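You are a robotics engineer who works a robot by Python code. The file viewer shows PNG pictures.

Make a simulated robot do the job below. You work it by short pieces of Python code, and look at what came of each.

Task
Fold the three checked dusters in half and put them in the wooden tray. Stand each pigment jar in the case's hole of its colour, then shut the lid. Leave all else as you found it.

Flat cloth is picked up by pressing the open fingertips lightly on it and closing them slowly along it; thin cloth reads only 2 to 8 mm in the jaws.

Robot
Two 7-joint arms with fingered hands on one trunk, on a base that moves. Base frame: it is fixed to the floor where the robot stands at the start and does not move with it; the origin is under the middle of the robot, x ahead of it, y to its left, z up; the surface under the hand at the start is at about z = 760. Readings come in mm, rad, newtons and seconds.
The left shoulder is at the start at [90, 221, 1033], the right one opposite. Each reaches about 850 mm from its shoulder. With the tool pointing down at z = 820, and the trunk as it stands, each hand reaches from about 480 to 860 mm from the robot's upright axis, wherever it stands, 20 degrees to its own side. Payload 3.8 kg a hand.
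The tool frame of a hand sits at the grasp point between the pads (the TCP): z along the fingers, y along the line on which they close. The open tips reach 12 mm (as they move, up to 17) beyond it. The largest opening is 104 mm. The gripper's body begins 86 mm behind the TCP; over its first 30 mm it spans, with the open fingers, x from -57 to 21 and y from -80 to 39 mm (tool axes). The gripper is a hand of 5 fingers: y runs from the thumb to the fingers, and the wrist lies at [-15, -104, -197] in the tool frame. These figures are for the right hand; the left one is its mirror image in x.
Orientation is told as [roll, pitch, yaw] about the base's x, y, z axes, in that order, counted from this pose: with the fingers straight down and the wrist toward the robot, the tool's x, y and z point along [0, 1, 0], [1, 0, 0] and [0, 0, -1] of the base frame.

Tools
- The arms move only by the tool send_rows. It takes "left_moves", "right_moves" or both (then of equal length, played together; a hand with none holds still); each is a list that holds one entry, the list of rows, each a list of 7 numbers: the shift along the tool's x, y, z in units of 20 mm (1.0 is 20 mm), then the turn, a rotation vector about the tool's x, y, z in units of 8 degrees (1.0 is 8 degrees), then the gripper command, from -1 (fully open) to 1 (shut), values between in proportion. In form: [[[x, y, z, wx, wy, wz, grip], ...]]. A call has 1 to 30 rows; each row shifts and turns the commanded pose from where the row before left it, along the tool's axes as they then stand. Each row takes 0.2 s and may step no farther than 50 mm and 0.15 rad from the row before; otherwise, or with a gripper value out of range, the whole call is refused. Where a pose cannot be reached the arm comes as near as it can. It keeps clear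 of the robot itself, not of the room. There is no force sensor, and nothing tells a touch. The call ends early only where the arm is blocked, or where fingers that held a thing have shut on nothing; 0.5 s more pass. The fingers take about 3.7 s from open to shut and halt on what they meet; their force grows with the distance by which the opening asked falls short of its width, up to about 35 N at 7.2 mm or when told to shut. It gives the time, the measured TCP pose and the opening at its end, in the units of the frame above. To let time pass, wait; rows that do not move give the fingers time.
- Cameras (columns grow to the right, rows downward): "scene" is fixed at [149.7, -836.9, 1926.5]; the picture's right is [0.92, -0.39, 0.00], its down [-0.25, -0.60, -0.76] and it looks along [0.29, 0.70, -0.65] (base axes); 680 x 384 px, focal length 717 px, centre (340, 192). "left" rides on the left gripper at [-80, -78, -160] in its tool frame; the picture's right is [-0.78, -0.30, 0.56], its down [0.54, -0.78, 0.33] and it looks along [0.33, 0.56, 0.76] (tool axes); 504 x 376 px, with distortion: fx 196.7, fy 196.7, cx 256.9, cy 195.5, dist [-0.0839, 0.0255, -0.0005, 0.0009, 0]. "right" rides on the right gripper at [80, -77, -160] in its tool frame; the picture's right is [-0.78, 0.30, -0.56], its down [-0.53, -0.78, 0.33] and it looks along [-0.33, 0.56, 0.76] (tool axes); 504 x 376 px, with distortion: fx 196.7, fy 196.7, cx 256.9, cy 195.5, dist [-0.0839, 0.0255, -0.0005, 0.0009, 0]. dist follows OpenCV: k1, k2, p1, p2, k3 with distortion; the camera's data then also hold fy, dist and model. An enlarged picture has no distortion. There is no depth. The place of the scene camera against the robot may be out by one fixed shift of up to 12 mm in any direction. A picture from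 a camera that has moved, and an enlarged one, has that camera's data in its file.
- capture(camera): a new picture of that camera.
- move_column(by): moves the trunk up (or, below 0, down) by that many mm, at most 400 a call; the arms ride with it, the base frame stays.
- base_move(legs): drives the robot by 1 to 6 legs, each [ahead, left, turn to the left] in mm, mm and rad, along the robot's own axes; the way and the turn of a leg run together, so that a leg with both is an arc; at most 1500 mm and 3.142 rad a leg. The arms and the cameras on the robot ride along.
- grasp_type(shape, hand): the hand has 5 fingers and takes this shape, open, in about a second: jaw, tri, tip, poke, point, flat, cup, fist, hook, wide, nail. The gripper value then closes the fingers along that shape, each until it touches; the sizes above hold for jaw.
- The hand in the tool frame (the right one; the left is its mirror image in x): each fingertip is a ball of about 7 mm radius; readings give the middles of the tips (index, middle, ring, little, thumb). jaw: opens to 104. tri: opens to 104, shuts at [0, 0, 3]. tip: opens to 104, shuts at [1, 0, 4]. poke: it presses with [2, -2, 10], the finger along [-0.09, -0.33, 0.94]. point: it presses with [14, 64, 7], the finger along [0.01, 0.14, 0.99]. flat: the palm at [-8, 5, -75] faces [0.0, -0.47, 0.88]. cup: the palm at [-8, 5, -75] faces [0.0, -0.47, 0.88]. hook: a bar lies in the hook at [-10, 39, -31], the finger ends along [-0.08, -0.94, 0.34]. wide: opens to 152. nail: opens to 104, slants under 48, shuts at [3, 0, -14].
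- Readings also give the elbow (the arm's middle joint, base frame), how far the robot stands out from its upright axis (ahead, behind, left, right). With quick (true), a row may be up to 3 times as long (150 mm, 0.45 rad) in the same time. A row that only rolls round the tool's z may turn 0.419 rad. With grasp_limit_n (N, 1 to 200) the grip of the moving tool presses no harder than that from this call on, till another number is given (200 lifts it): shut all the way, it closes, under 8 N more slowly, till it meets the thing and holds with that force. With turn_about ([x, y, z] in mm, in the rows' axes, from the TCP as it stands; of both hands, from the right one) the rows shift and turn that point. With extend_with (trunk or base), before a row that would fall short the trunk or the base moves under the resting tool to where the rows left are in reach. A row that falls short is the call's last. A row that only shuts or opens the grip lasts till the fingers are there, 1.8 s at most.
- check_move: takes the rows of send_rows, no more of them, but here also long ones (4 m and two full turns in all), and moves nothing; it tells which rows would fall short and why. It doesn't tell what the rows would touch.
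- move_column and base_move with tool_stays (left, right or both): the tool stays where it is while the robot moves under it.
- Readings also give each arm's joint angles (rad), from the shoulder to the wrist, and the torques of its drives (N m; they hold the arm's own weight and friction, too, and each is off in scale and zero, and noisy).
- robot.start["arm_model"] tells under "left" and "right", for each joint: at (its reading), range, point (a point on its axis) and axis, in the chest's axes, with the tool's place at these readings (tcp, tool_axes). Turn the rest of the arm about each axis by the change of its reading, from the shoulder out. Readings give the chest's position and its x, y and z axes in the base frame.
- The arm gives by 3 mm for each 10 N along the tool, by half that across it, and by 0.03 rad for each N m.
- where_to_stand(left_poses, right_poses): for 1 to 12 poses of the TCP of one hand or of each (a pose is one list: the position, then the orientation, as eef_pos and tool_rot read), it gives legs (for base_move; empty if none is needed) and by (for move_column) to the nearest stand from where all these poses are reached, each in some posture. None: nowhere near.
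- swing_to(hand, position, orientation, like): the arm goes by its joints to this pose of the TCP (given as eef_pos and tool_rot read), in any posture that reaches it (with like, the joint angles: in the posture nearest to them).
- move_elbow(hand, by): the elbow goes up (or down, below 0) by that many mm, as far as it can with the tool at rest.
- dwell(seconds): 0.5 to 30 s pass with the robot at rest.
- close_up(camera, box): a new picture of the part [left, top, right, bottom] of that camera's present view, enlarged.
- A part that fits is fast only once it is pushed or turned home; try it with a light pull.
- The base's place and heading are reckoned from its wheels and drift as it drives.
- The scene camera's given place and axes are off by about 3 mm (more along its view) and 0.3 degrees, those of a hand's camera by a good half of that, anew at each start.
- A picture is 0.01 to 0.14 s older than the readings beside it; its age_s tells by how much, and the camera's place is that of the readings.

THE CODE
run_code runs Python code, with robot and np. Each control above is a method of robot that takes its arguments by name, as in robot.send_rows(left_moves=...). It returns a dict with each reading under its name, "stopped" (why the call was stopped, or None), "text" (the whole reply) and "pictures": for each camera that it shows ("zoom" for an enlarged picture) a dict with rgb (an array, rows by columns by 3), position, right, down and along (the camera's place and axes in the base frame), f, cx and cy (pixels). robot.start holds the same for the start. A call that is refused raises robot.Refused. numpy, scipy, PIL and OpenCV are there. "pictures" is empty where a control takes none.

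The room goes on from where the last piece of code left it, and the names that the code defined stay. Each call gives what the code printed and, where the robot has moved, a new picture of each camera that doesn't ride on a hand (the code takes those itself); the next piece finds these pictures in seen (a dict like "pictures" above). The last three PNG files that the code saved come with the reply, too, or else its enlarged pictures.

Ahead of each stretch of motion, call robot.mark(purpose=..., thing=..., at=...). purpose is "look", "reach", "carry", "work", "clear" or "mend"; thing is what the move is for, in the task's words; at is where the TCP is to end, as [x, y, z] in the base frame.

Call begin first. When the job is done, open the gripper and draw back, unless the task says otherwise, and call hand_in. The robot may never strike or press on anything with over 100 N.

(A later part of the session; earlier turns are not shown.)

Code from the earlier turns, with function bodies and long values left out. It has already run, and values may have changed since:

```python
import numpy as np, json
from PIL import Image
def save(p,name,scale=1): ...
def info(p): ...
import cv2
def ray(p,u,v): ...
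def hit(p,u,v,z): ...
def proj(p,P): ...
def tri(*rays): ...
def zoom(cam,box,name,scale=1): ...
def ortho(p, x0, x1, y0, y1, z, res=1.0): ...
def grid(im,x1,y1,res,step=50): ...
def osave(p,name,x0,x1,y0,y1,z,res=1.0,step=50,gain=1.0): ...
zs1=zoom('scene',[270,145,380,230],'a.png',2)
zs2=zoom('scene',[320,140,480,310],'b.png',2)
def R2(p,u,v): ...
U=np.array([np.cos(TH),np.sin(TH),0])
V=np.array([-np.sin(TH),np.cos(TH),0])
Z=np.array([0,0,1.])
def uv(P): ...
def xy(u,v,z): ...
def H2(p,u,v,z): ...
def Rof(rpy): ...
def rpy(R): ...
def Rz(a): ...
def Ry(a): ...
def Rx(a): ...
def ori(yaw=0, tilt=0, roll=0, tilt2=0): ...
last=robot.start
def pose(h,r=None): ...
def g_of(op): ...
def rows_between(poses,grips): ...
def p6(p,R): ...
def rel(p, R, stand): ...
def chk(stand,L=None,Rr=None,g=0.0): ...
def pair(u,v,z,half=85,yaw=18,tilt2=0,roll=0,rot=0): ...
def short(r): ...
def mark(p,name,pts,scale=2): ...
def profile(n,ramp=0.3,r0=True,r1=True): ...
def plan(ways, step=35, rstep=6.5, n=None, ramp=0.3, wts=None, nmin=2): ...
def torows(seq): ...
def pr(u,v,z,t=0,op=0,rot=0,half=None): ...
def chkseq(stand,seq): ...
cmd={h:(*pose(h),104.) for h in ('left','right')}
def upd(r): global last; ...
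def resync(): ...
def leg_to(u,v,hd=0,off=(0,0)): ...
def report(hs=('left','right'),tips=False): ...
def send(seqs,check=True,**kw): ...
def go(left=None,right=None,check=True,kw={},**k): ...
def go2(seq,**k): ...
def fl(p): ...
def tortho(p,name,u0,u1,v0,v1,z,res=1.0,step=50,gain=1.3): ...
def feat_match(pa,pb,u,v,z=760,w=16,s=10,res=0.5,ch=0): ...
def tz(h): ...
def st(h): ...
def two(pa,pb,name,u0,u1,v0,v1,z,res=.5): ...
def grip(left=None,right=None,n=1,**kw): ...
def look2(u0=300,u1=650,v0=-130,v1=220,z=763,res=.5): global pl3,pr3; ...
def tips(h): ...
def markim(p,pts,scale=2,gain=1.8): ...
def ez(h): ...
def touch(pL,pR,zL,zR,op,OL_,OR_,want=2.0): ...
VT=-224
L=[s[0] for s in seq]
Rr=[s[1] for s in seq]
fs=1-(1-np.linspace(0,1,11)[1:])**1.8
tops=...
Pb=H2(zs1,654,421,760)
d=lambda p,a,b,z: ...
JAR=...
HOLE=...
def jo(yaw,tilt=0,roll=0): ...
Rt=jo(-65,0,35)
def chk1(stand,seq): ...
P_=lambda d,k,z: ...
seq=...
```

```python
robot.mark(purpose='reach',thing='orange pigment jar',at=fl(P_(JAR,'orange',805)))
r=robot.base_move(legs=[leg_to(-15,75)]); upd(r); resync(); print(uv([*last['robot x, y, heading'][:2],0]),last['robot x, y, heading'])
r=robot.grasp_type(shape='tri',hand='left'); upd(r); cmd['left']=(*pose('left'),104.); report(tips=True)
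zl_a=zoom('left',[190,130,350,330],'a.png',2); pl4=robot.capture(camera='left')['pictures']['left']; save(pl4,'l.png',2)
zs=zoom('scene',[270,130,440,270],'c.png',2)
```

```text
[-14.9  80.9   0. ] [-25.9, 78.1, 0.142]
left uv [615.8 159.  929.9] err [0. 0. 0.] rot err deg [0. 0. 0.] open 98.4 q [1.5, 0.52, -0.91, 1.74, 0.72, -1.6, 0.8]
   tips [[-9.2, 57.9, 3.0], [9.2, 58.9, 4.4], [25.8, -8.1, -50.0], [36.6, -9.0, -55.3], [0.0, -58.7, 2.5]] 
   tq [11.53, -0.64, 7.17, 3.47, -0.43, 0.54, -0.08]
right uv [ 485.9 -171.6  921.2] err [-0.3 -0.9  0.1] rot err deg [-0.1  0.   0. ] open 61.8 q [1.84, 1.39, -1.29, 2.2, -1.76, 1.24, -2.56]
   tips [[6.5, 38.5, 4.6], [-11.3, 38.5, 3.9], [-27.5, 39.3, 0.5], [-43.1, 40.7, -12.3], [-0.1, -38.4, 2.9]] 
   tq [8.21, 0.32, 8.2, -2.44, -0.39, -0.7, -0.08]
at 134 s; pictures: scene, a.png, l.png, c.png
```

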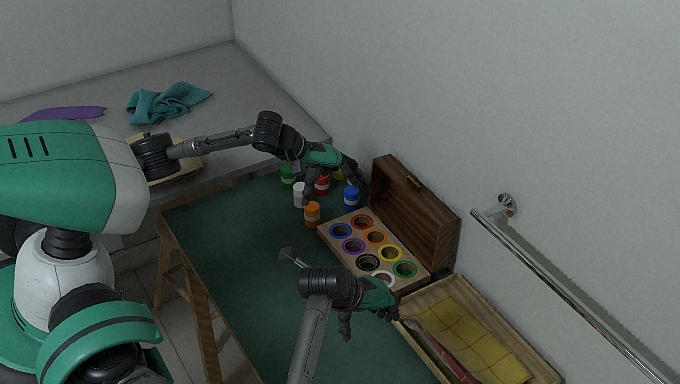

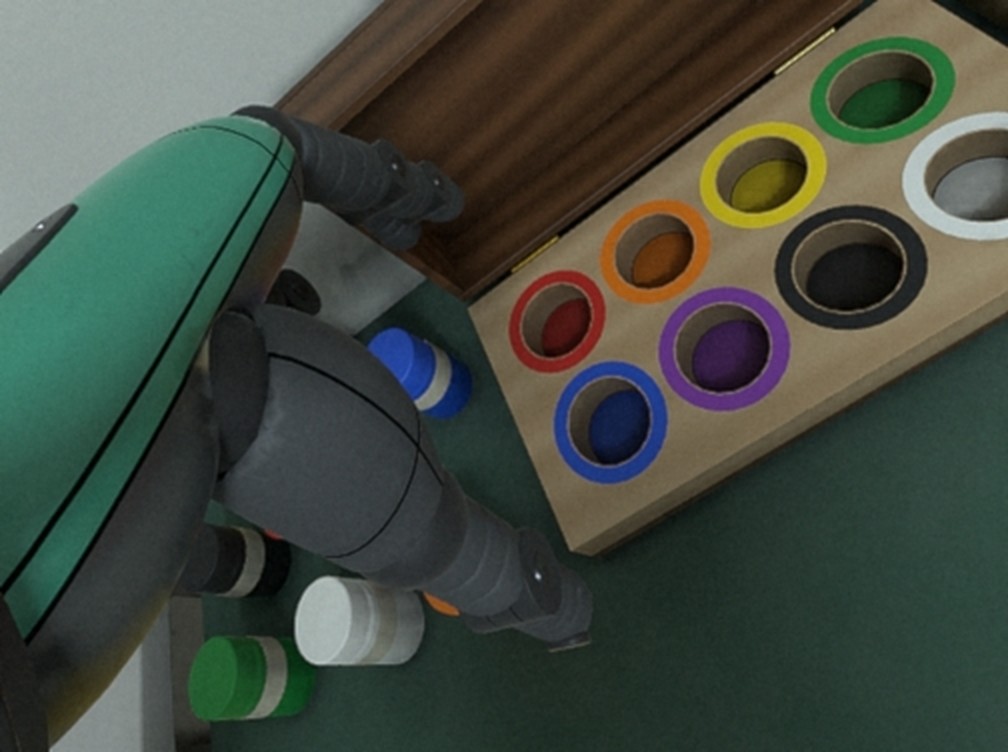

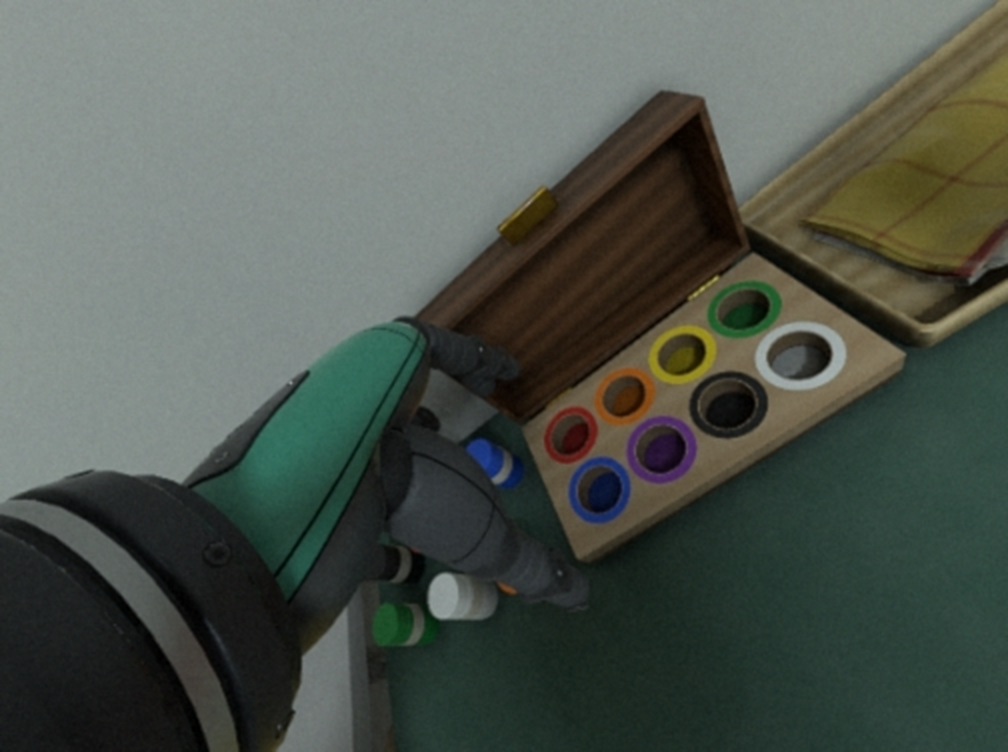

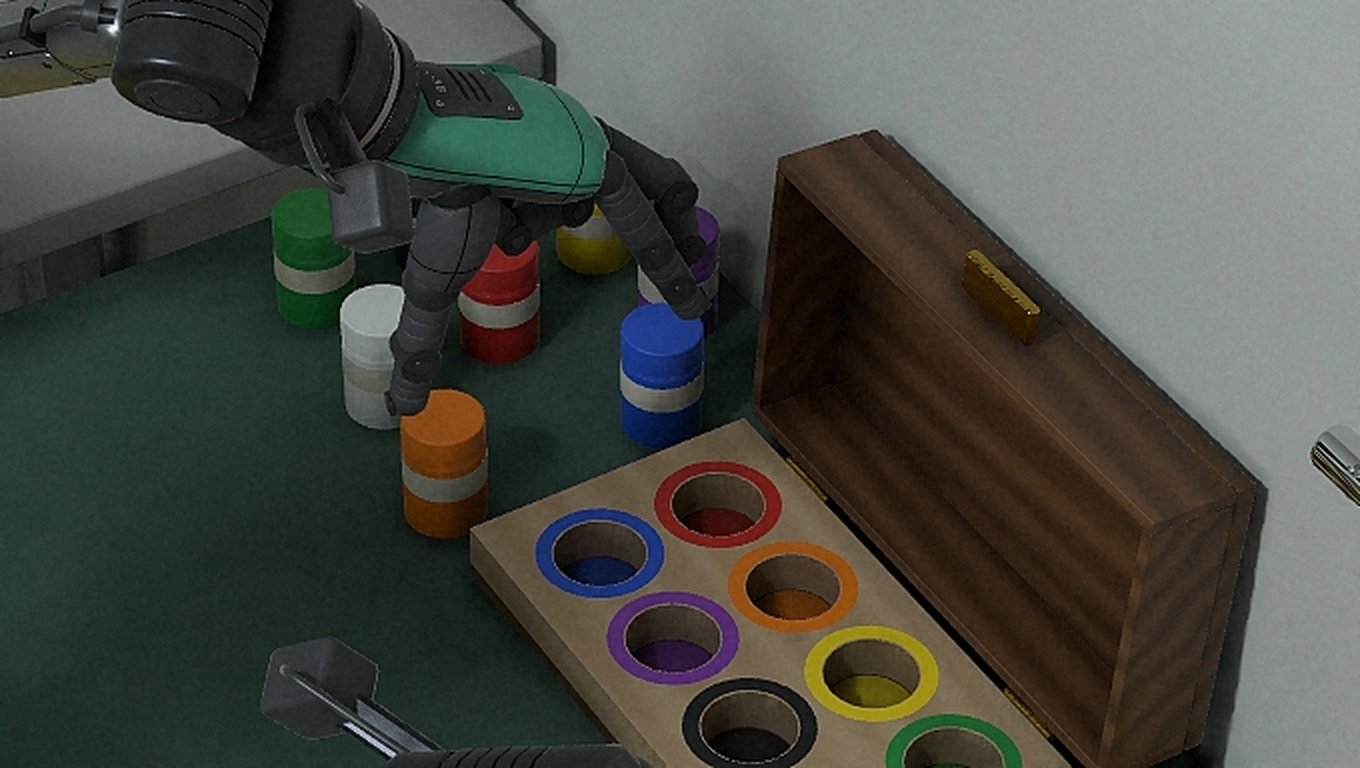

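```python
from scipy.optimize import least_squares
from scipy.ndimage import map_coordinates, gaussian_filter
def projN(p,P):
    q=P-np.array(p['position']); w=q@np.array(p['along']); x=q@np.array(p['right'])/w; y=q@np.array(p['down'])/w
    if p.get('dist') is not None:
        k1,k2,p1,p2,k3=p['dist'];r2=x*x+y*y;s=1+k1*r2+k2*r2*r2+k3*r2**3
        x,y=x*s+2*p1*x*y+p2*(r2+2*x*x),y*s+p1*(r2+2*y*y)+2*p2*x*y
    return np.stack([p['cx']+p['f']*x,p['cy']+p['f']*y],-1)
def samp(p,P):
    q=projN(p,P)-0.5; im=np.asarray(p['rgb']).astype(float)
    ok=(q[...,0]>1)&(q[...,1]>1)&(q[...,0]<im.shape[1]-2)&(q[...,1]<im.shape[0]-2)
    return np.stack([map_coordinates(im[...,c],[q[...,1],q[...,0]],order=1) for c in range(3)],-1),ok
def fit_circle(p,u,v,z,r,w=3.0,fixr=False,its=3):
    an=np.linspace(0,2*np.pi,90,endpoint=False)
    for it in range(its):
        rr=np.arange(r-w,r+w,0.1)
        uu=u+np.cos(an)[:,None]*rr; vv=v+np.sin(an)[:,None]*rr
        I,ok=samp(p,uu[...,None]*U+vv[...,None]*V+z*Z)
        G=np.linalg.norm(gaussian_filter(I,(0.7,4,0),order=(0,1,0),mode='nearest'),axis=-1)
        j=G.argmax(1); good=ok.all(1)&(j>2)&(j<len(rr)-3)
        if good.sum()<20: return None
        pu=(u+np.cos(an)*rr[j])[good]; pv=(v+np.sin(an)*rr[j])[good]
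        f=lambda x: np.hypot(pu-x[0],pv-x[1])-(r if fixr else x[2])
        s=least_squares(f,[u,v,r],loss='cauchy',f_scale=0.3); u,v=s.x[:2]; rf=s.x[2]; w=max(1.8,w*0.7)
        if not fixr: r=rf
    return np.array([u,v,rf,(abs(s.fun)<0.5).sum()])
zl_b=robot.close_up(camera='left',box=[255,125,435,275])['pictures']['zoom']
print('scene')
for k in HOLE: print(k,fit_circle(zs,*HOLE[k],787,27))
for z in (784,788,792):
    print('left z',z); res={}
    for k,q in {'red':(571,434),'orange':(624,395),'yellow':(682,354),'green':(744,309),'blue':(600,489),'purple':(661,449),'black':(728,404),'white':(800,356)}.items():
        c=uv(H2(pl4,*q,z)); res[k]=fit_circle(zl_b,c[0],c[1],z,27); print(' ',k,res[k],res[k][:2]-HOLE[k])
    print('  spacing',(res['red'][1]-res['green'][1])/3,(res['blue'][1]-res['white'][1])/3,np.mean([res[a][0]-res[b][0] for a,b in (('red','blue'),('orange','purple'),('yellow','black'),('green','white'))]))
```

```text
scene
red [698.  170.7  26.9  90. ]
orange [698.3 112.6  26.9  90. ]
yellow [698.4  54.4  27.1  90. ]
green [698.6  -3.8  27.   46. ]
blue [639.7 170.7  26.9  90. ]
purple [639.9 112.5  26.9  90. ]
black [640.1  54.3  27.   68. ]
white None
left z 784
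  red [710.6 173.2  27.5  90. ] [12.4  2.4]
  orange [710.2 113.6  27.4  90. ] [12.   0.9]
  yellow [709.8  54.2  27.6  90. ] [11.6 -0.4]
  green [709.3  -4.9  27.3  90. ] [11.1 -1.2]
  blue [651.  173.2  27.5  90. ] [10.7  2.4]
  purple [650.7 113.6  27.5  90. ] [10.4  0.9]
  black [650.4  54.3  27.4  90. ] [10.1 -0.3]
  white [650.1  -4.8  27.5  90. ] [ 9.8 -1.1]
  spacing 59.35957960567712 59.338529726759475 59.3856433578286
left z 788
  red [708.  172.   27.1  90. ] [9.8 1.2]
  orange [707.5 113.2  27.   90. ] [9.3 0.5]
  yellow [707.2  54.7  27.2  90. ] [9.  0.1]
  green [706.7  -3.7  26.9  90. ] [8.5 0. ]
  blue [649.2 172.   27.1  90. ] [8.9 1.2]
  purple [648.9 113.2  27.1  90. ] [8.6 0.5]
  black [648.6  54.7  27.   90. ] [8.3 0.1]
  white [648.3  -3.6  27.1  90. ] [8.  0.1]
  spacing 58.559772500217 58.54256807219833 58.58865999700376
left z 792
  red [705.3 170.9  26.7  90. ] [7.1 0.1]
  orange [704.9 112.9  26.7  90. ] [6.7 0.2]
  yellow [704.6  55.1  26.8  90. ] [6.4 0.5]
  green [704.1  -2.4  26.5  90. ] [5.9 1.3]
  blue [647.4 170.9  26.8  90. ] [7.1 0.1]
  purple [647.1 112.9  26.7  90. ] [6.8 0.2]
  black [646.8  55.1  26.6  90. ] [6.5 0.5]
  white [646.5  -2.4  26.7  90. ] [6.2 1.3]
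  spacing 57.76273197296717 57.74295247856802 57.79111083541156
at 134 s; pictures: 322_zoom.png
```

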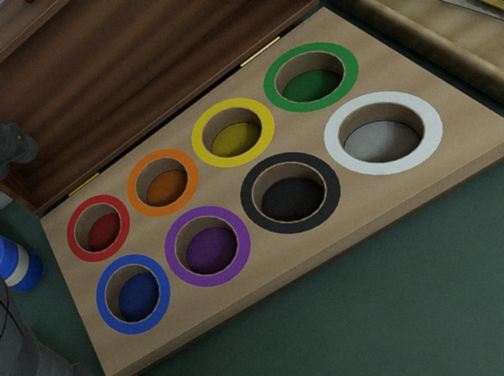

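```python
def fit_arc(p,u,v,z,r,a0,a1,w=3.0,n=50,fixr=True):
    an=np.radians(np.linspace(a0,a1,n))
    for it in range(3):
        rr=np.arange(r-w,r+w,0.1)
        uu=u+np.cos(an)[:,None]*rr; vv=v+np.sin(an)[:,None]*rr
        I,ok=samp(p,uu[...,None]*U+vv[...,None]*V+z*Z)
        G=np.linalg.norm(gaussian_filter(I,(0.7,4,0),order=(0,1,0),mode='nearest'),axis=-1)
        j=G.argmax(1); good=ok.all(1)&(j>2)&(j<len(rr)-3)
        if good.sum()<10: return None
        pu=(u+np.cos(an)*rr[j])[good]; pv=(v+np.sin(an)*rr[j])[good]
        s=least_squares(lambda x: np.hypot(pu-x[0],pv-x[1])-(r if fixr else x[2]),[u,v,r],loss='cauchy',f_scale=0.3); u,v=s.x[:2]; w=max(1.8,w*.7)
    return np.array([u,v,s.x[2],(abs(s.fun)<0.5).sum()])
def away(p,u,v):
    c=uv(p['position']); return np.degrees(np.arctan2(v-c[1],u-c[0]))
JT={}
for k,(u,v) in JAR.items():
    a=away(zs1,u,v); t=fit_arc(zs1,u,v,815,17.3,a-90,a+90,fixr=False); t2=fit_arc(zs1,u,v,815,17.3,a-90,a+90); b=fit_arc(zs1,u,v,760,17.3,a+100,a+260); JT[k]=t2[:2]
    print(k,t,t2,b)
def circ(u,v,z,r,n=40): return [xy(u+r*np.cos(a),v+r*np.sin(a),z) for a in np.linspace(0,2*np.pi,n,endpoint=False)]
def draw(p,name,ptsl,scale=2,gain=1.3):
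    im=np.array(Image.fromarray(np.asarray(p['rgb']).astype(np.uint8)).resize((int(p['rgb'].shape[1]*scale),int(p['rgb'].shape[0]*scale)),Image.LANCZOS))
    im=np.clip(im*gain,0,255).astype(np.uint8)
    for pts,col in ptsl:
        for P in pts:
            q=proj(p,P)*scale
            if abs(q).max()<5000: cv2.circle(im,(int(q[0]),int(q[1])),1,col,-1)
    if name: Image.fromarray(im).save(name)
    return im
def s2h(u,v): return np.array([u+7.5+0.005*(v-85),v+0.5-0.005*(u-670)])
pts=[]
for k in JT: pts+=circ(*JT[k],815,17.3)+circ(*JT[k],760,17.3)
draw(zs1,'a.png',[(pts,(255,0,255))])
pts=[]
for k in JT: pts+=circ(*s2h(*JT[k]),817.7,17.3)+circ(*s2h(*JT[k]),762.7,17.3)
draw(zl_a,'b.png',[(pts,(255,0,255))]);
```

```text
green [625.9 401.8  17.7  50. ] [626.1 402.2  17.3  48. ] [625.8 403.1  17.3  32. ]
black [690.  407.4  17.   44. ] [689.8 407.1  17.3  44. ] [689.5 407.4  17.3  41. ]
yellow [755.6 370.2  17.7  50. ] [755.9 370.6  17.3  50. ] [756.  370.6  17.3  45. ]
red [686.2 338.   17.9  50. ] [686.5 338.6  17.3  46. ] [686.7 338.5  17.3  46. ]
purple [762.4 307.8  17.8  50. ] [762.6 308.4  17.3  47. ] [762.5 308.4  17.3  19. ]
blue [719.8 252.   17.9  50. ] [720.2 252.8  17.3  43. ] [720.  253.3  17.3  32. ]
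white [620.7 325.7  17.8  50. ] [620.9 326.3  17.3  47. ] [621.  326.3  17.3  37. ]
orange [609.9 250.8  17.8  50. ] [610.2 251.3  17.3  47. ] [615.2 252.   17.3  16. ]
at 134 s; pictures: a.png, b.png
```

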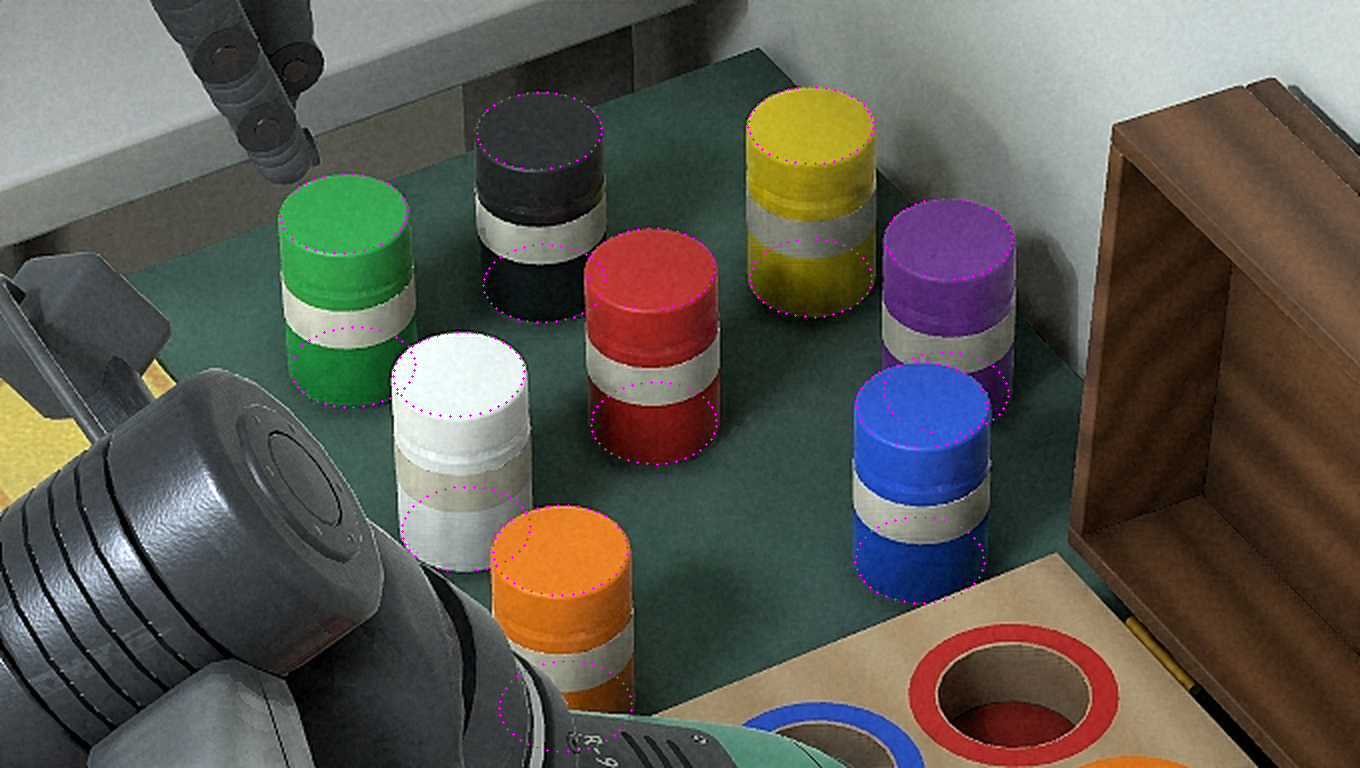

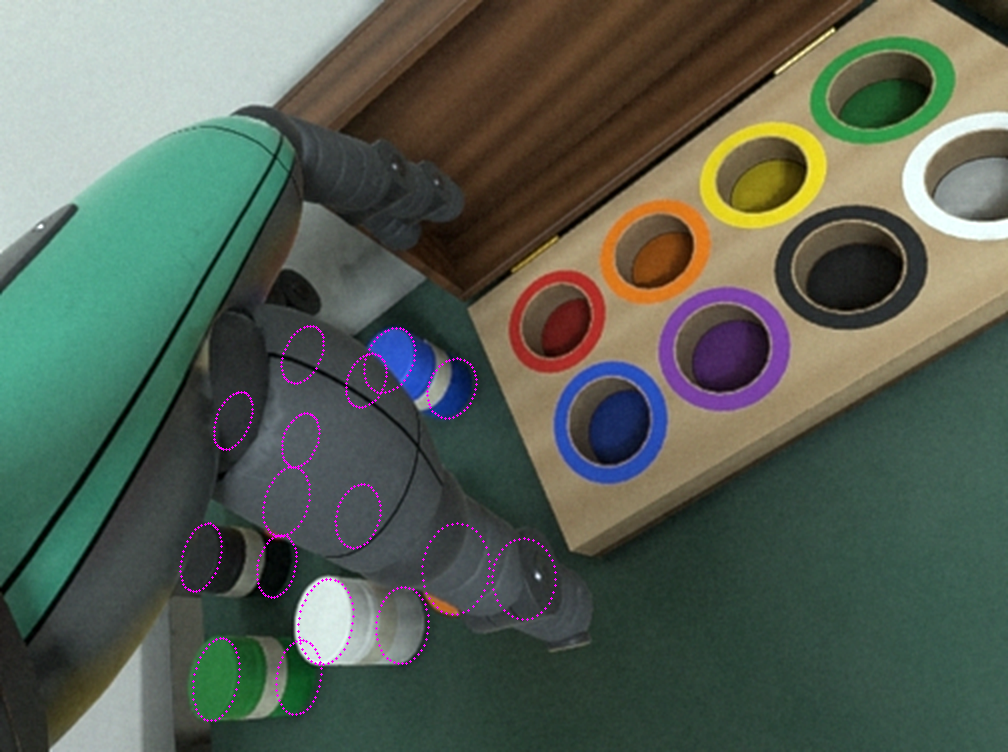

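```python
JS={'green':(625.9,401.9),'black':(689.6,406.9),'yellow':(755.6,370.2),'red':(686.3,338.1),'purple':(762.4,307.9),'blue':(719.8,252.3),'white':(620.7,325.8),'orange':(609.9,250.9)}
HS={'red':(698.0,170.7),'orange':(698.2,112.5),'yellow':(698.4,54.4),'green':(698.6,-3.8),'blue':(639.7,170.7),'purple':(639.9,112.5),'black':(640.1,54.3),'white':(640.3,-3.8)}
JH={k:s2h(*q) for k,q in JS.items()}; HH={k:s2h(*q) for k,q in HS.items()}
ZT,ZJ,ZC=762.5,817.7,789.7
O=jo(0,5)
u,v=JH['orange']
go(left=[(xy(u-3,v-20,885),O,72),(xy(u,v,842),O,53)],n=10); report(('left',),True)
def cam(box=(205,185,325,305)): return robot.close_up(camera='left',box=list(box))['pictures']['zoom']
def jarpts(c,zb,r=17.7): return circ(c[0],c[1],zb,r)+circ(c[0],c[1],zb+55.2,r)
zl=cam(); zs=robot.close_up(camera='scene',box=[270,150,390,250])['pictures']['zoom']
draw(zl,'a.png',[(jarpts((u,v),ZT),(255,0,255)),(tips('left'),(0,255,0))]); save(zs,'b.png',2)
a=away(zl,u,v); print(fit_arc(zl,u,v,ZJ,17.7,a-90,a+90),fit_arc(zl,u,v,ZT,17.7,a+100,a+260),u,v)
```

```text
rows 10 t 136.3
left uv [618.5 252.8 841.4] err [ 0.3  1.1 -0.6] rot err deg [-0.3  0.3  0.1] open 54.0 q [1.28, 0.77, -0.88, 1.83, 0.69, -1.4, 0.8]
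   tips [[-7.9, 32.8, 3.8], [9.6, 33.9, 4.5], [25.5, -6.2, -55.1], [36.3, -7.2, -62.6], [0.0, -35.0, 2.8]] 
   tq [10.56, 1.62, 7.23, 4.29, -0.35, 0.57, -0.02]
[618.8 252.6  17.7  50. ] [619.3 253.5  17.7  50. ] 618.2295 251.7005
at 136 s; pictures: scene, a.png, b.png
```

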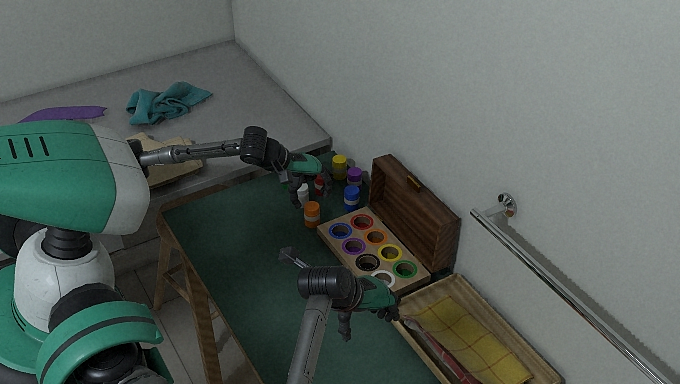

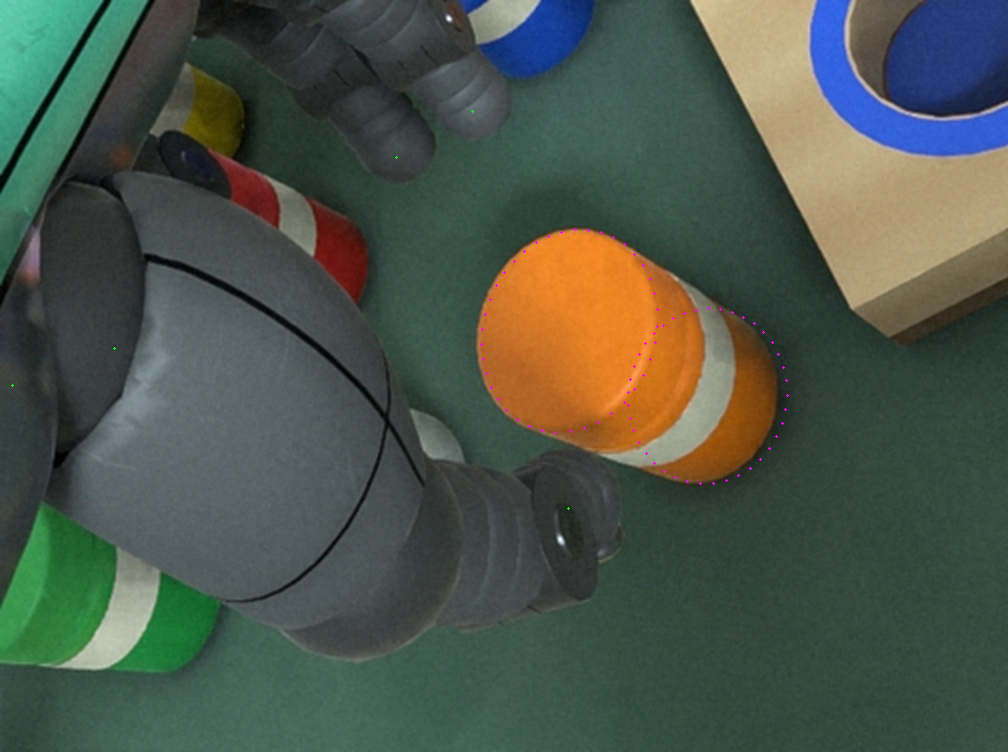

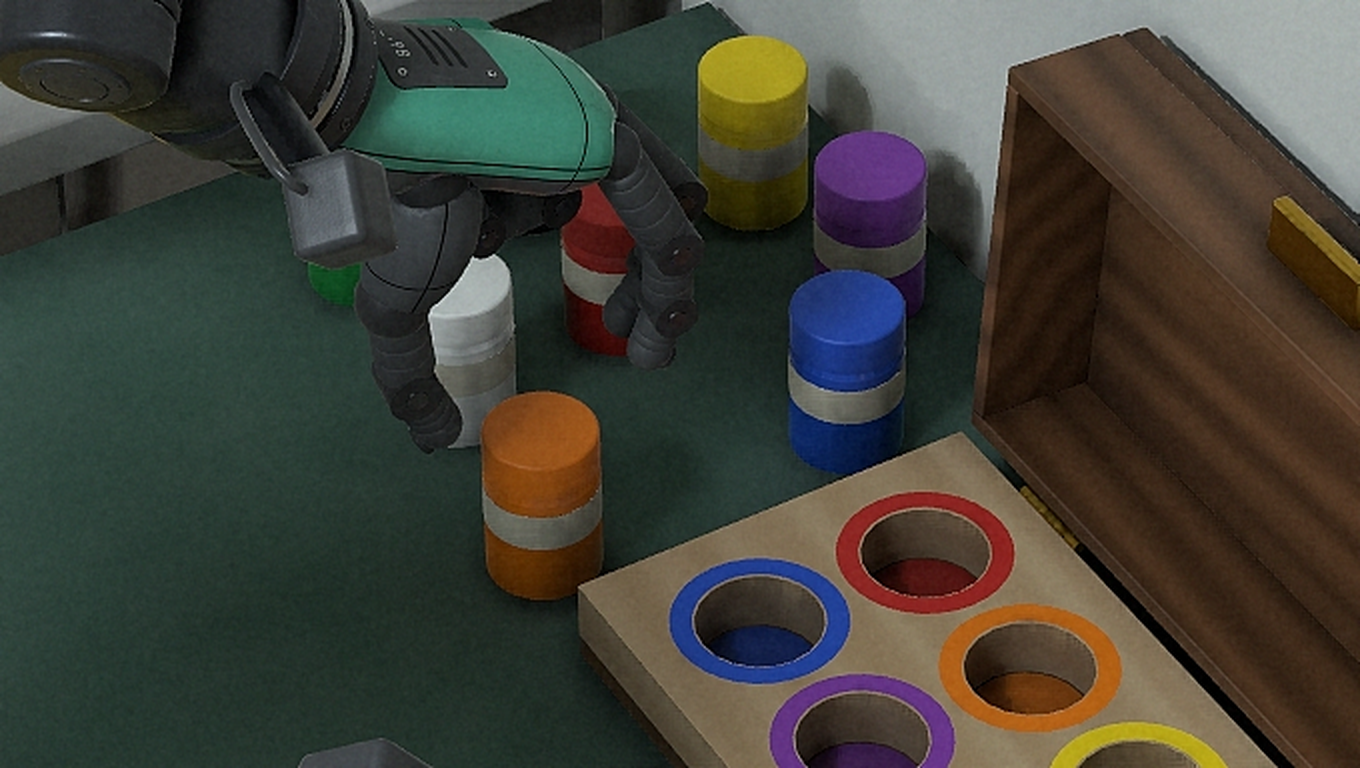

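```python
go(left=[(xy(u+0.5,v,810.5),O,50)],n=4)
grip(left=0,grasp_limit_n=12); report(('left',),True)
def jar_fit(zl,c,zb):
    a=away(zl,*c); return fit_arc(zl,c[0],c[1],zb+55.2,17.7,a-60,a+150),fit_arc(zl,c[0],c[1],zb,16.7,a+115,a+245)
zl=cam(); print(jar_fit(zl,(u,v),ZT)); draw(zl,'a.png',[(jarpts((u,v),ZT),(255,0,255)),(tips('left'),(0,255,0))])
pg,Rg=pose('left')
```

```text
rows 4 t 137.6
t 139.3
left uv [618.3 252.1 810.1] err [-0.4  0.4 -0.4] rot err deg [ 0.  -0.2  0.1] open 29.6 q [1.23, 0.77, -0.9, 1.82, 0.65, -1.34, 0.82]
   tips [[-8.2, 19.5, 4.5], [7.9, 20.3, 3.8], [25.2, -6.5, -58.8], [36.1, -8.0, -65.4], [0.0, -23.3, 3.1]] 
   tq [10.08, 2.09, 7.51, 3.96, -0.47, 0.62, -0.06]
(array([617.7, 251.9,  17.7,  31. ]), array([617.6, 252.1,  16.7,  45. ]))
at 139 s; pictures: scene, a.png
```

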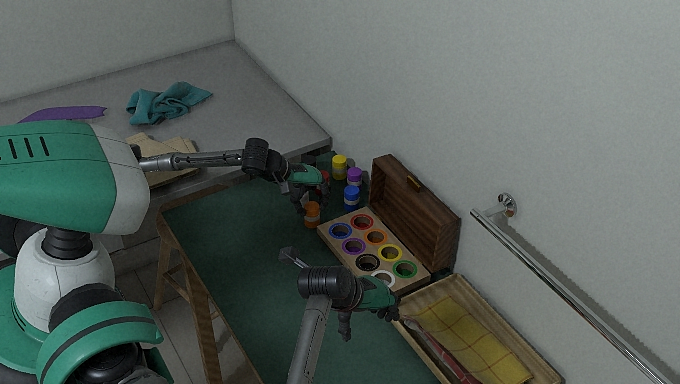

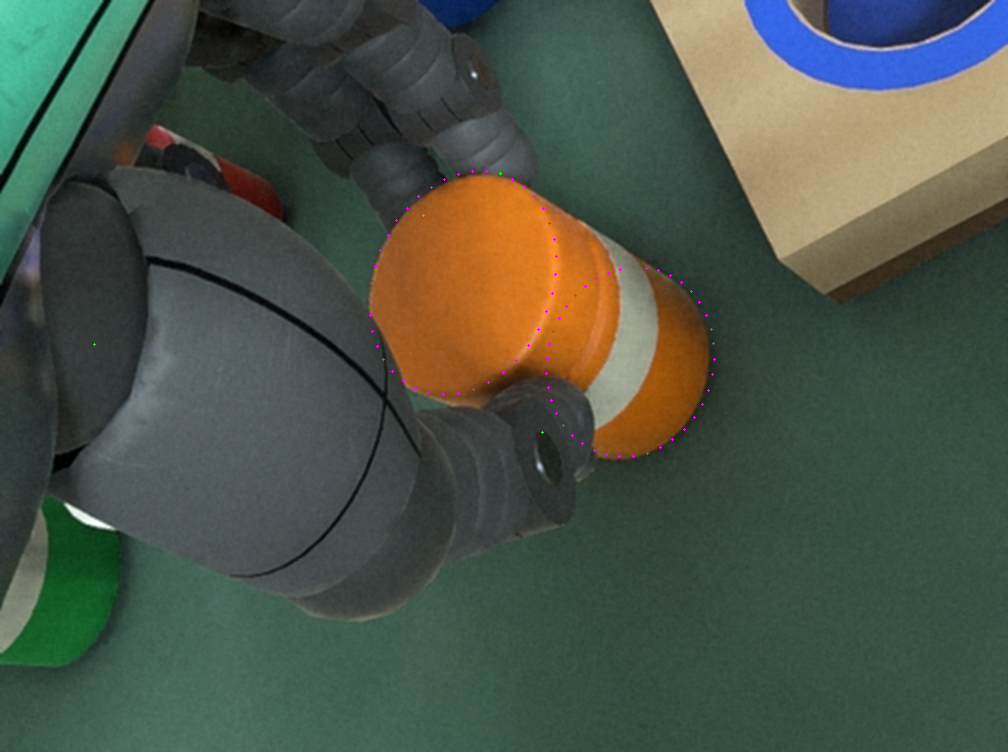

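```python
held={}
def note_grip(c):
    p,R=pose('left'); held['b']=R.T@(xy(c[0],c[1],ZT)-p)   # jar bottom centre in tool frame
def tcp_for(c,zb,R): return xy(c[0],c[1],zb)-R@held['b']
def jar_now():
    p,R=pose('left'); return uv(p+R@held['b'])
def ring_fit(zl,k):
    a=away(zl,*HH[k]); return fit_arc(zl,*HH[k],ZC,26.9,a+60,a+300,n=80)
def hover_check(k,name='a.png'):
    zl=cam((215,165,345,305)); j=jar_now(); t,b=jar_fit(zl,j[:2],j[2]); h=ring_fit(zl,k)
    print('jar by pose',j,'top',t,'bottom',b,'hole',h,'nominal',HH[k])
    draw(zl,name,[(jarpts(b[:2] if b is not None else j,j[2]),(255,0,255)),(circ(h[0],h[1],ZC,26.9)+circ(h[0],h[1],ZC,20),(0,255,255))])
    return j,t,b,h
note_grip((617.7,252.0)); k='orange'
robot.mark(purpose='carry',thing='orange pigment jar',at=fl(tcp_for(HH[k],768,O)))
go(left=[(tcp_for((619,250),795,O),O,0),(tcp_for((650,180),812,O),O,0),(tcp_for(HH[k]+[-4,6],806,O),O,0),(tcp_for(HH[k],797,O),O,0)],step=25); report(('left',),True)
j,t,b,h=hover_check(k)
zs=zoom('scene',[320,170,440,270],'b.png',2)
```

```text
rows 11 t 142.0
left uv [706.1 113.1 844.9] err [-0.4  0.4  0.3] rot err deg [-0.  -0.   0.1] open 28.1 q [1.5, 0.23, -1.0, 1.23, 0.54, -1.35, 0.79]
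   tips [[-8.2, 19.5, 4.5], [8.5, 20.0, 3.5], [25.1, -3.8, -65.6], [37.2, -6.0, -70.2], [-1.3, -23.5, 3.4]] 
   tq [13.38, -1.32, 6.7, 5.15, -0.49, 0.66, -0.04]
jar by pose [705.5 113.2 797.3] top [705.3 112.9  17.7  24. ] bottom [705.3 112.4  16.7  43. ] hole [706.3 113.1  26.9  72. ] nominal [705.8 112.9]
at 142 s; pictures: scene, a.png, b.png
```

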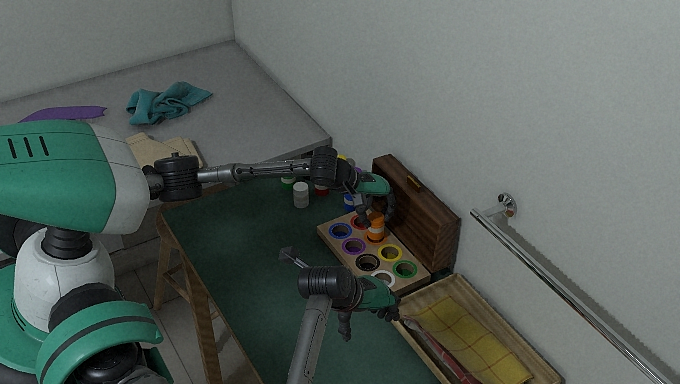

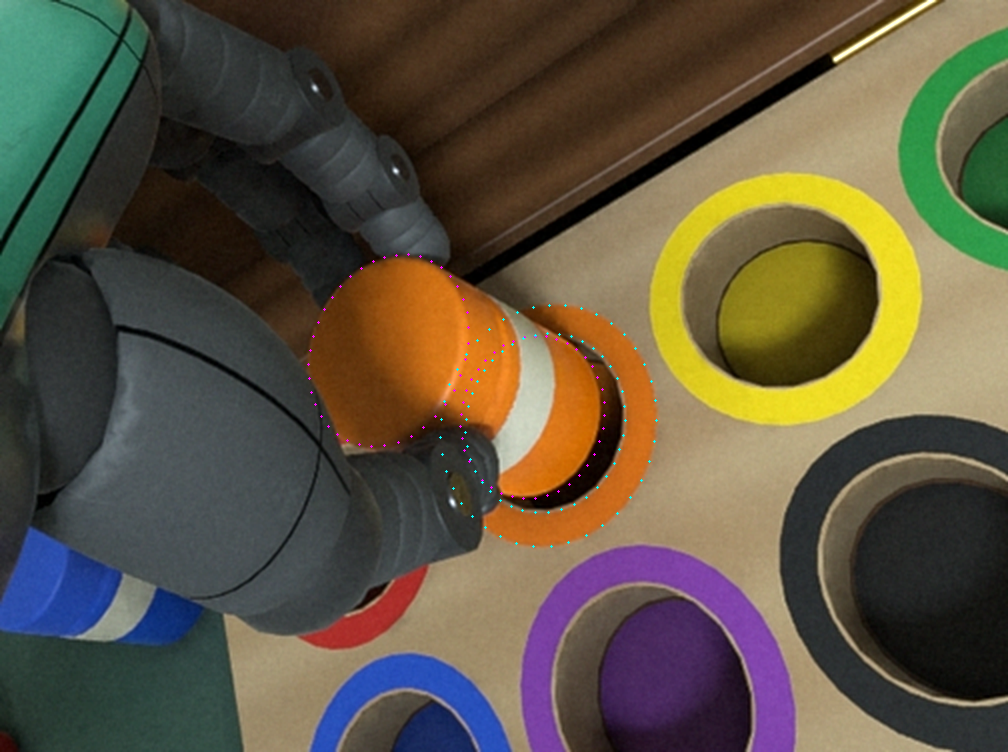

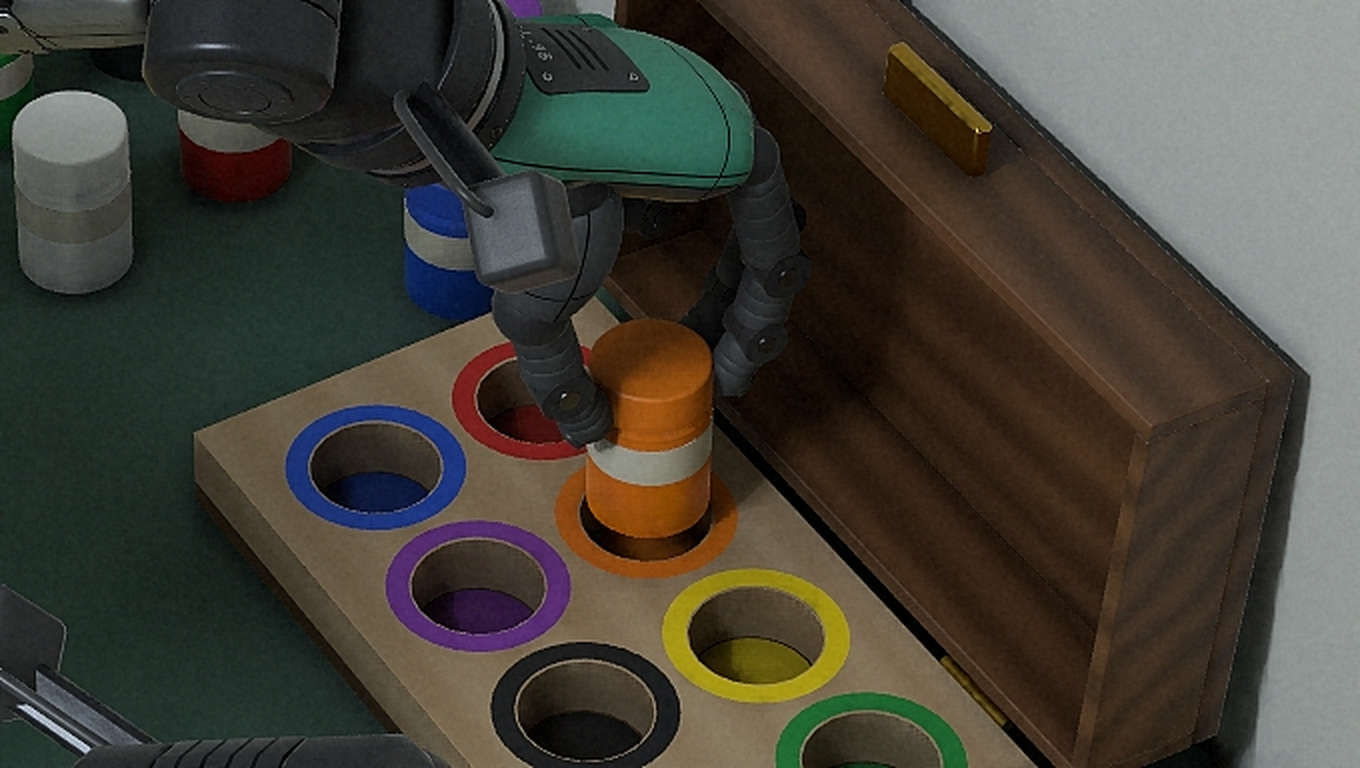

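```python
zl=cam((215,165,345,305))
hy=fit_circle(zl,*HH['yellow'],ZC,26.9); print(hy)
for z in (764,767,770):
    a=away(zl,*hy[:2]); print(z,fit_arc(zl,hy[0],hy[1],z,20,a-70,a+70,w=3.5))
```

```text
[706.2  54.9  27.   90. ]
764 [707.1  55.2  20.   43. ]
767 [705.6  55.   20.   42. ]
770 [704.2  54.7  20.   38. ]
at 142 s; pictures: 338_zoom.png
```

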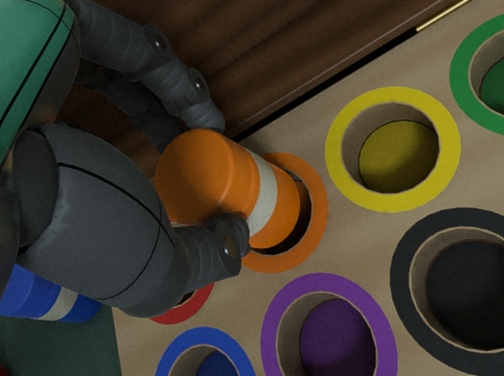

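```python
def insert(d,zb_now,zb=767.5):
    p,R,_=cmd['left']; q=p+xy(d[0],d[1],0)
    seq=[(q+Z*(z-zb_now),R,0) for z in (zb_now-2,zb_now-8,zb+13,zb+5,zb+1,zb)]
    send({'left':[cmd['left']]+seq}); st('left'); print('jar',jar_now())
insert(h[:2]-b[:2],797)
zl=cam((215,165,345,305)); save(zl,'a.png',2)
```

```text
left cmd z 815.1 err [-0.1 -0.5  3.8] tipz [3.7, 3.5, -65.6, -70.2, 3.1] open 27.8 tq [11.2, -1.8, 4.79, 3.26, -0.23, 0.19, -0.15]
jar [706.9 113.  771.3]
at 143 s; pictures: scene, a.png
```

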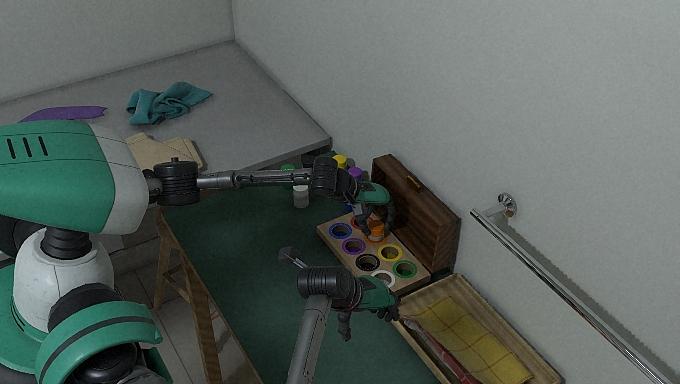

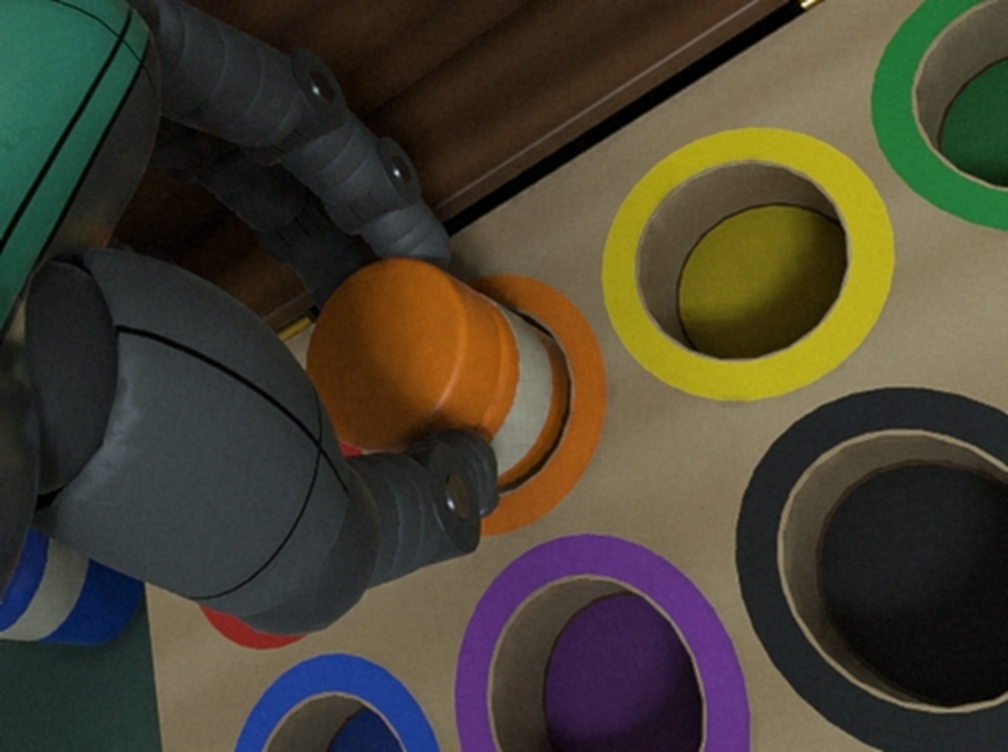

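```python
def on_v(p,a,b,v):
    o,d=R2(p,a,b); return o+d*(v-o@V)/(d@V)
T0=xy(698.5,112.8,842.2)
for n,q,x in [('DIP',(766,343),-17),('PIP',(789,275),-17),('PIPmid',(797,216),1),('thumbIP',(568,400),-10),('tip',(733,380),-9),('MCP',(760,150),-12),('thumb2',(528,312),0)]:
    print(n,O.T@(on_v(zs,*q,112.8+x)-T0))
def release(op=46,dz=3):
    p,R,_=cmd['left']; pm=pose('left')[0]; q=p+Z*min(max(pm[2]-p[2]-0.5,0),5)
    return [(q,R,op-12),(q,R,op-6),(q,R,op),(q,R,op),(q+Z*6,R,op),(q+Z*18,R,op+1)]
robot.mark(purpose='clear',thing='orange pigment jar',at=fl(cmd['left'][0]+Z*25))
send({'left':[cmd['left']]+release()})
k='green'; Og=jo(-38,5); u,v=JH[k]
robot.mark(purpose='reach',thing='green pigment jar',at=fl(xy(u,v,810)))
go(left=[(xy(695,116,852),O,48),(xy(660,180,870),jo(-8,5),52),(xy(u-2,v-30,868),jo(-34,5),52),(xy(u,v,842),Og,51)],step=32); report(('left',),True)
def jar_look(k,name='a.png'):
    zl=cam(); t,b=jar_fit(zl,JH[k],ZT); a=away(zl,*JH[k]); t=fit_arc(zl,*JH[k],ZJ,17.7,a-90,a+90); print(k,'top',t,'bottom',b,'nominal',JH[k])
    draw(zl,name,[(jarpts(JH[k],ZT),(255,0,255)),(tips('left'),(0,255,0))]); return t,b
t,b=jar_look(k)
zs=zoom('scene',[265,140,425,280],'b.png',2)
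a=away(zs,*HS['orange']); print([fit_arc(zs,*HS['orange'],z,17.7,a-90,a+90,w=5) for z in (820,823)],HS['orange'])
```

```text
DIP [-17.   28.3 -11.3]
PIP [-17.   36.9 -33.9]
PIPmid [  1.   51.8 -34.8]
thumbIP [-10.  -34.2 -18.8]
tip [-9.  21.6  6.6]
MCP [-12.   31.9 -81.8]
thumb2 [ -0.  -39.3 -48.9]
rows 14 t 149.2
left uv [635.1 402.6 841.5] err [ 0.1  0.  -0.5] rot err deg [-0.1 -0.1 -0. ] open 50.3 q [1.22, 0.95, -0.63, 1.38, 1.46, -1.21, -0.48]
   tips [[-9.1, 33.7, 4.2], [8.8, 32.1, 4.2], [25.4, -6.8, -56.7], [36.8, -7.9, -62.2], [0.3, -32.6, 2.9]] 
   tq [10.58, 4.37, 7.02, 4.24, 0.19, 0.73, -0.06]
green top [635.2 404.4  17.7  50. ] bottom [634.5 404.8  16.7  46. ] nominal [635.  402.6]
[array([701. , 115.7,  17.7,  48. ]), array([699.1, 113. ,  17.7,  48. ])] (698.2, 112.5)
at 149 s; pictures: scene, a.png, b.png
```

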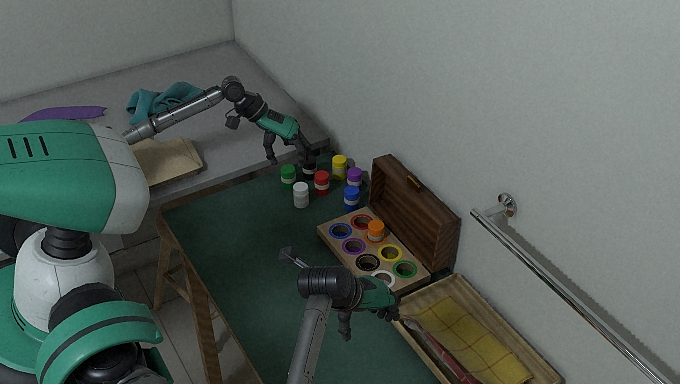

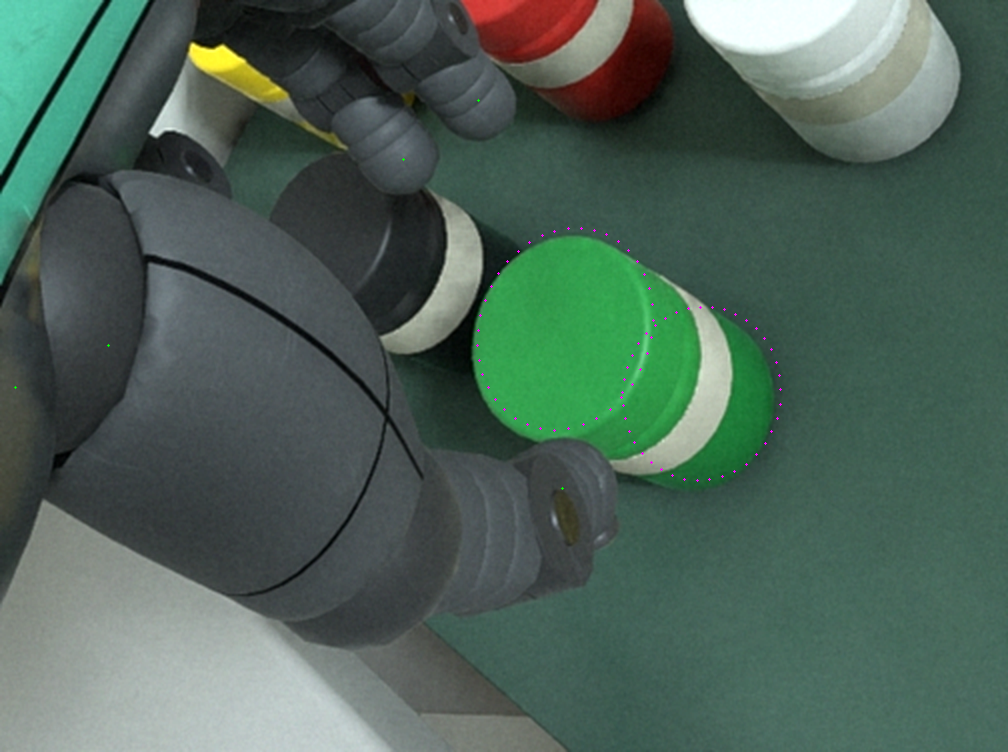

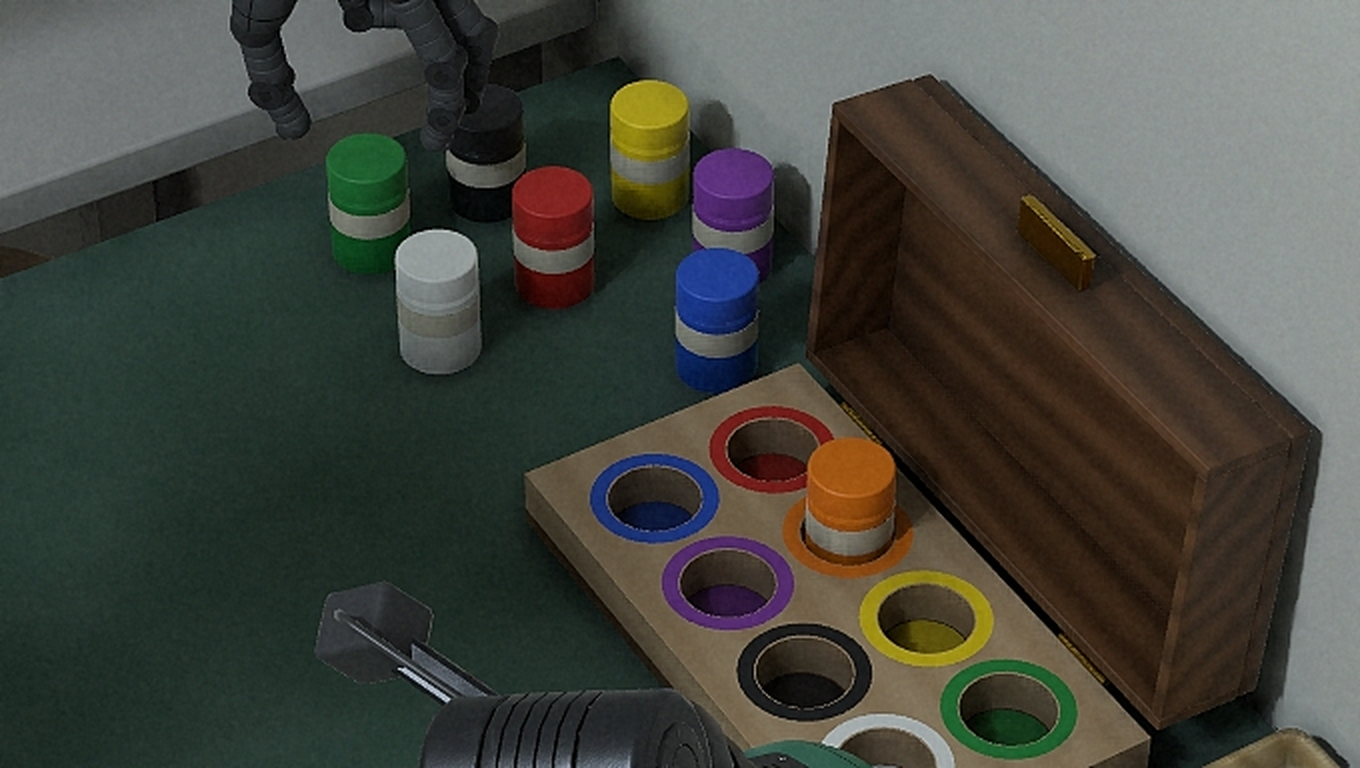

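```python
zq=zoom('scene',[355,215,425,285],'a.png',2)
for k2 in ('yellow','black','green'):
    c=HS[k2]; a=away(zq,*c); rim=fit_circle(zq,*c,787,19.8,w=1.5); print(k2,'rim',rim)
    for z in (763,766,769): print('  ',z,fit_arc(zq,*c,z,rim[2],a-35,a+35,w=4),c)
```

```text
yellow rim [698.6  54.3  19.9  82. ]
   763 [699.7  56.   19.9  50. ] (698.4, 54.4)
   766 [698.   53.7  19.9  50. ] (698.4, 54.4)
   769 [696.2  51.3  19.9  50. ] (698.4, 54.4)
black rim [640.4  54.6  19.9  85. ]
   763 [664.   87.7  19.9  21. ] (640.1, 54.3)
   766 [639.9  54.2  19.9  47. ] (640.1, 54.3)
   769 [638.3  51.9  19.9  47. ] (640.1, 54.3)
green rim [699.   -3.9  19.8  77. ]
   763 [700.6  -1.6  19.8  45. ] (698.6, -3.8)
   766 [698.9  -3.8  19.8  45. ] (698.6, -3.8)
   769 [697.1  -6.   19.8  45. ] (698.6, -3.8)
at 149 s; pictures: a.png
```

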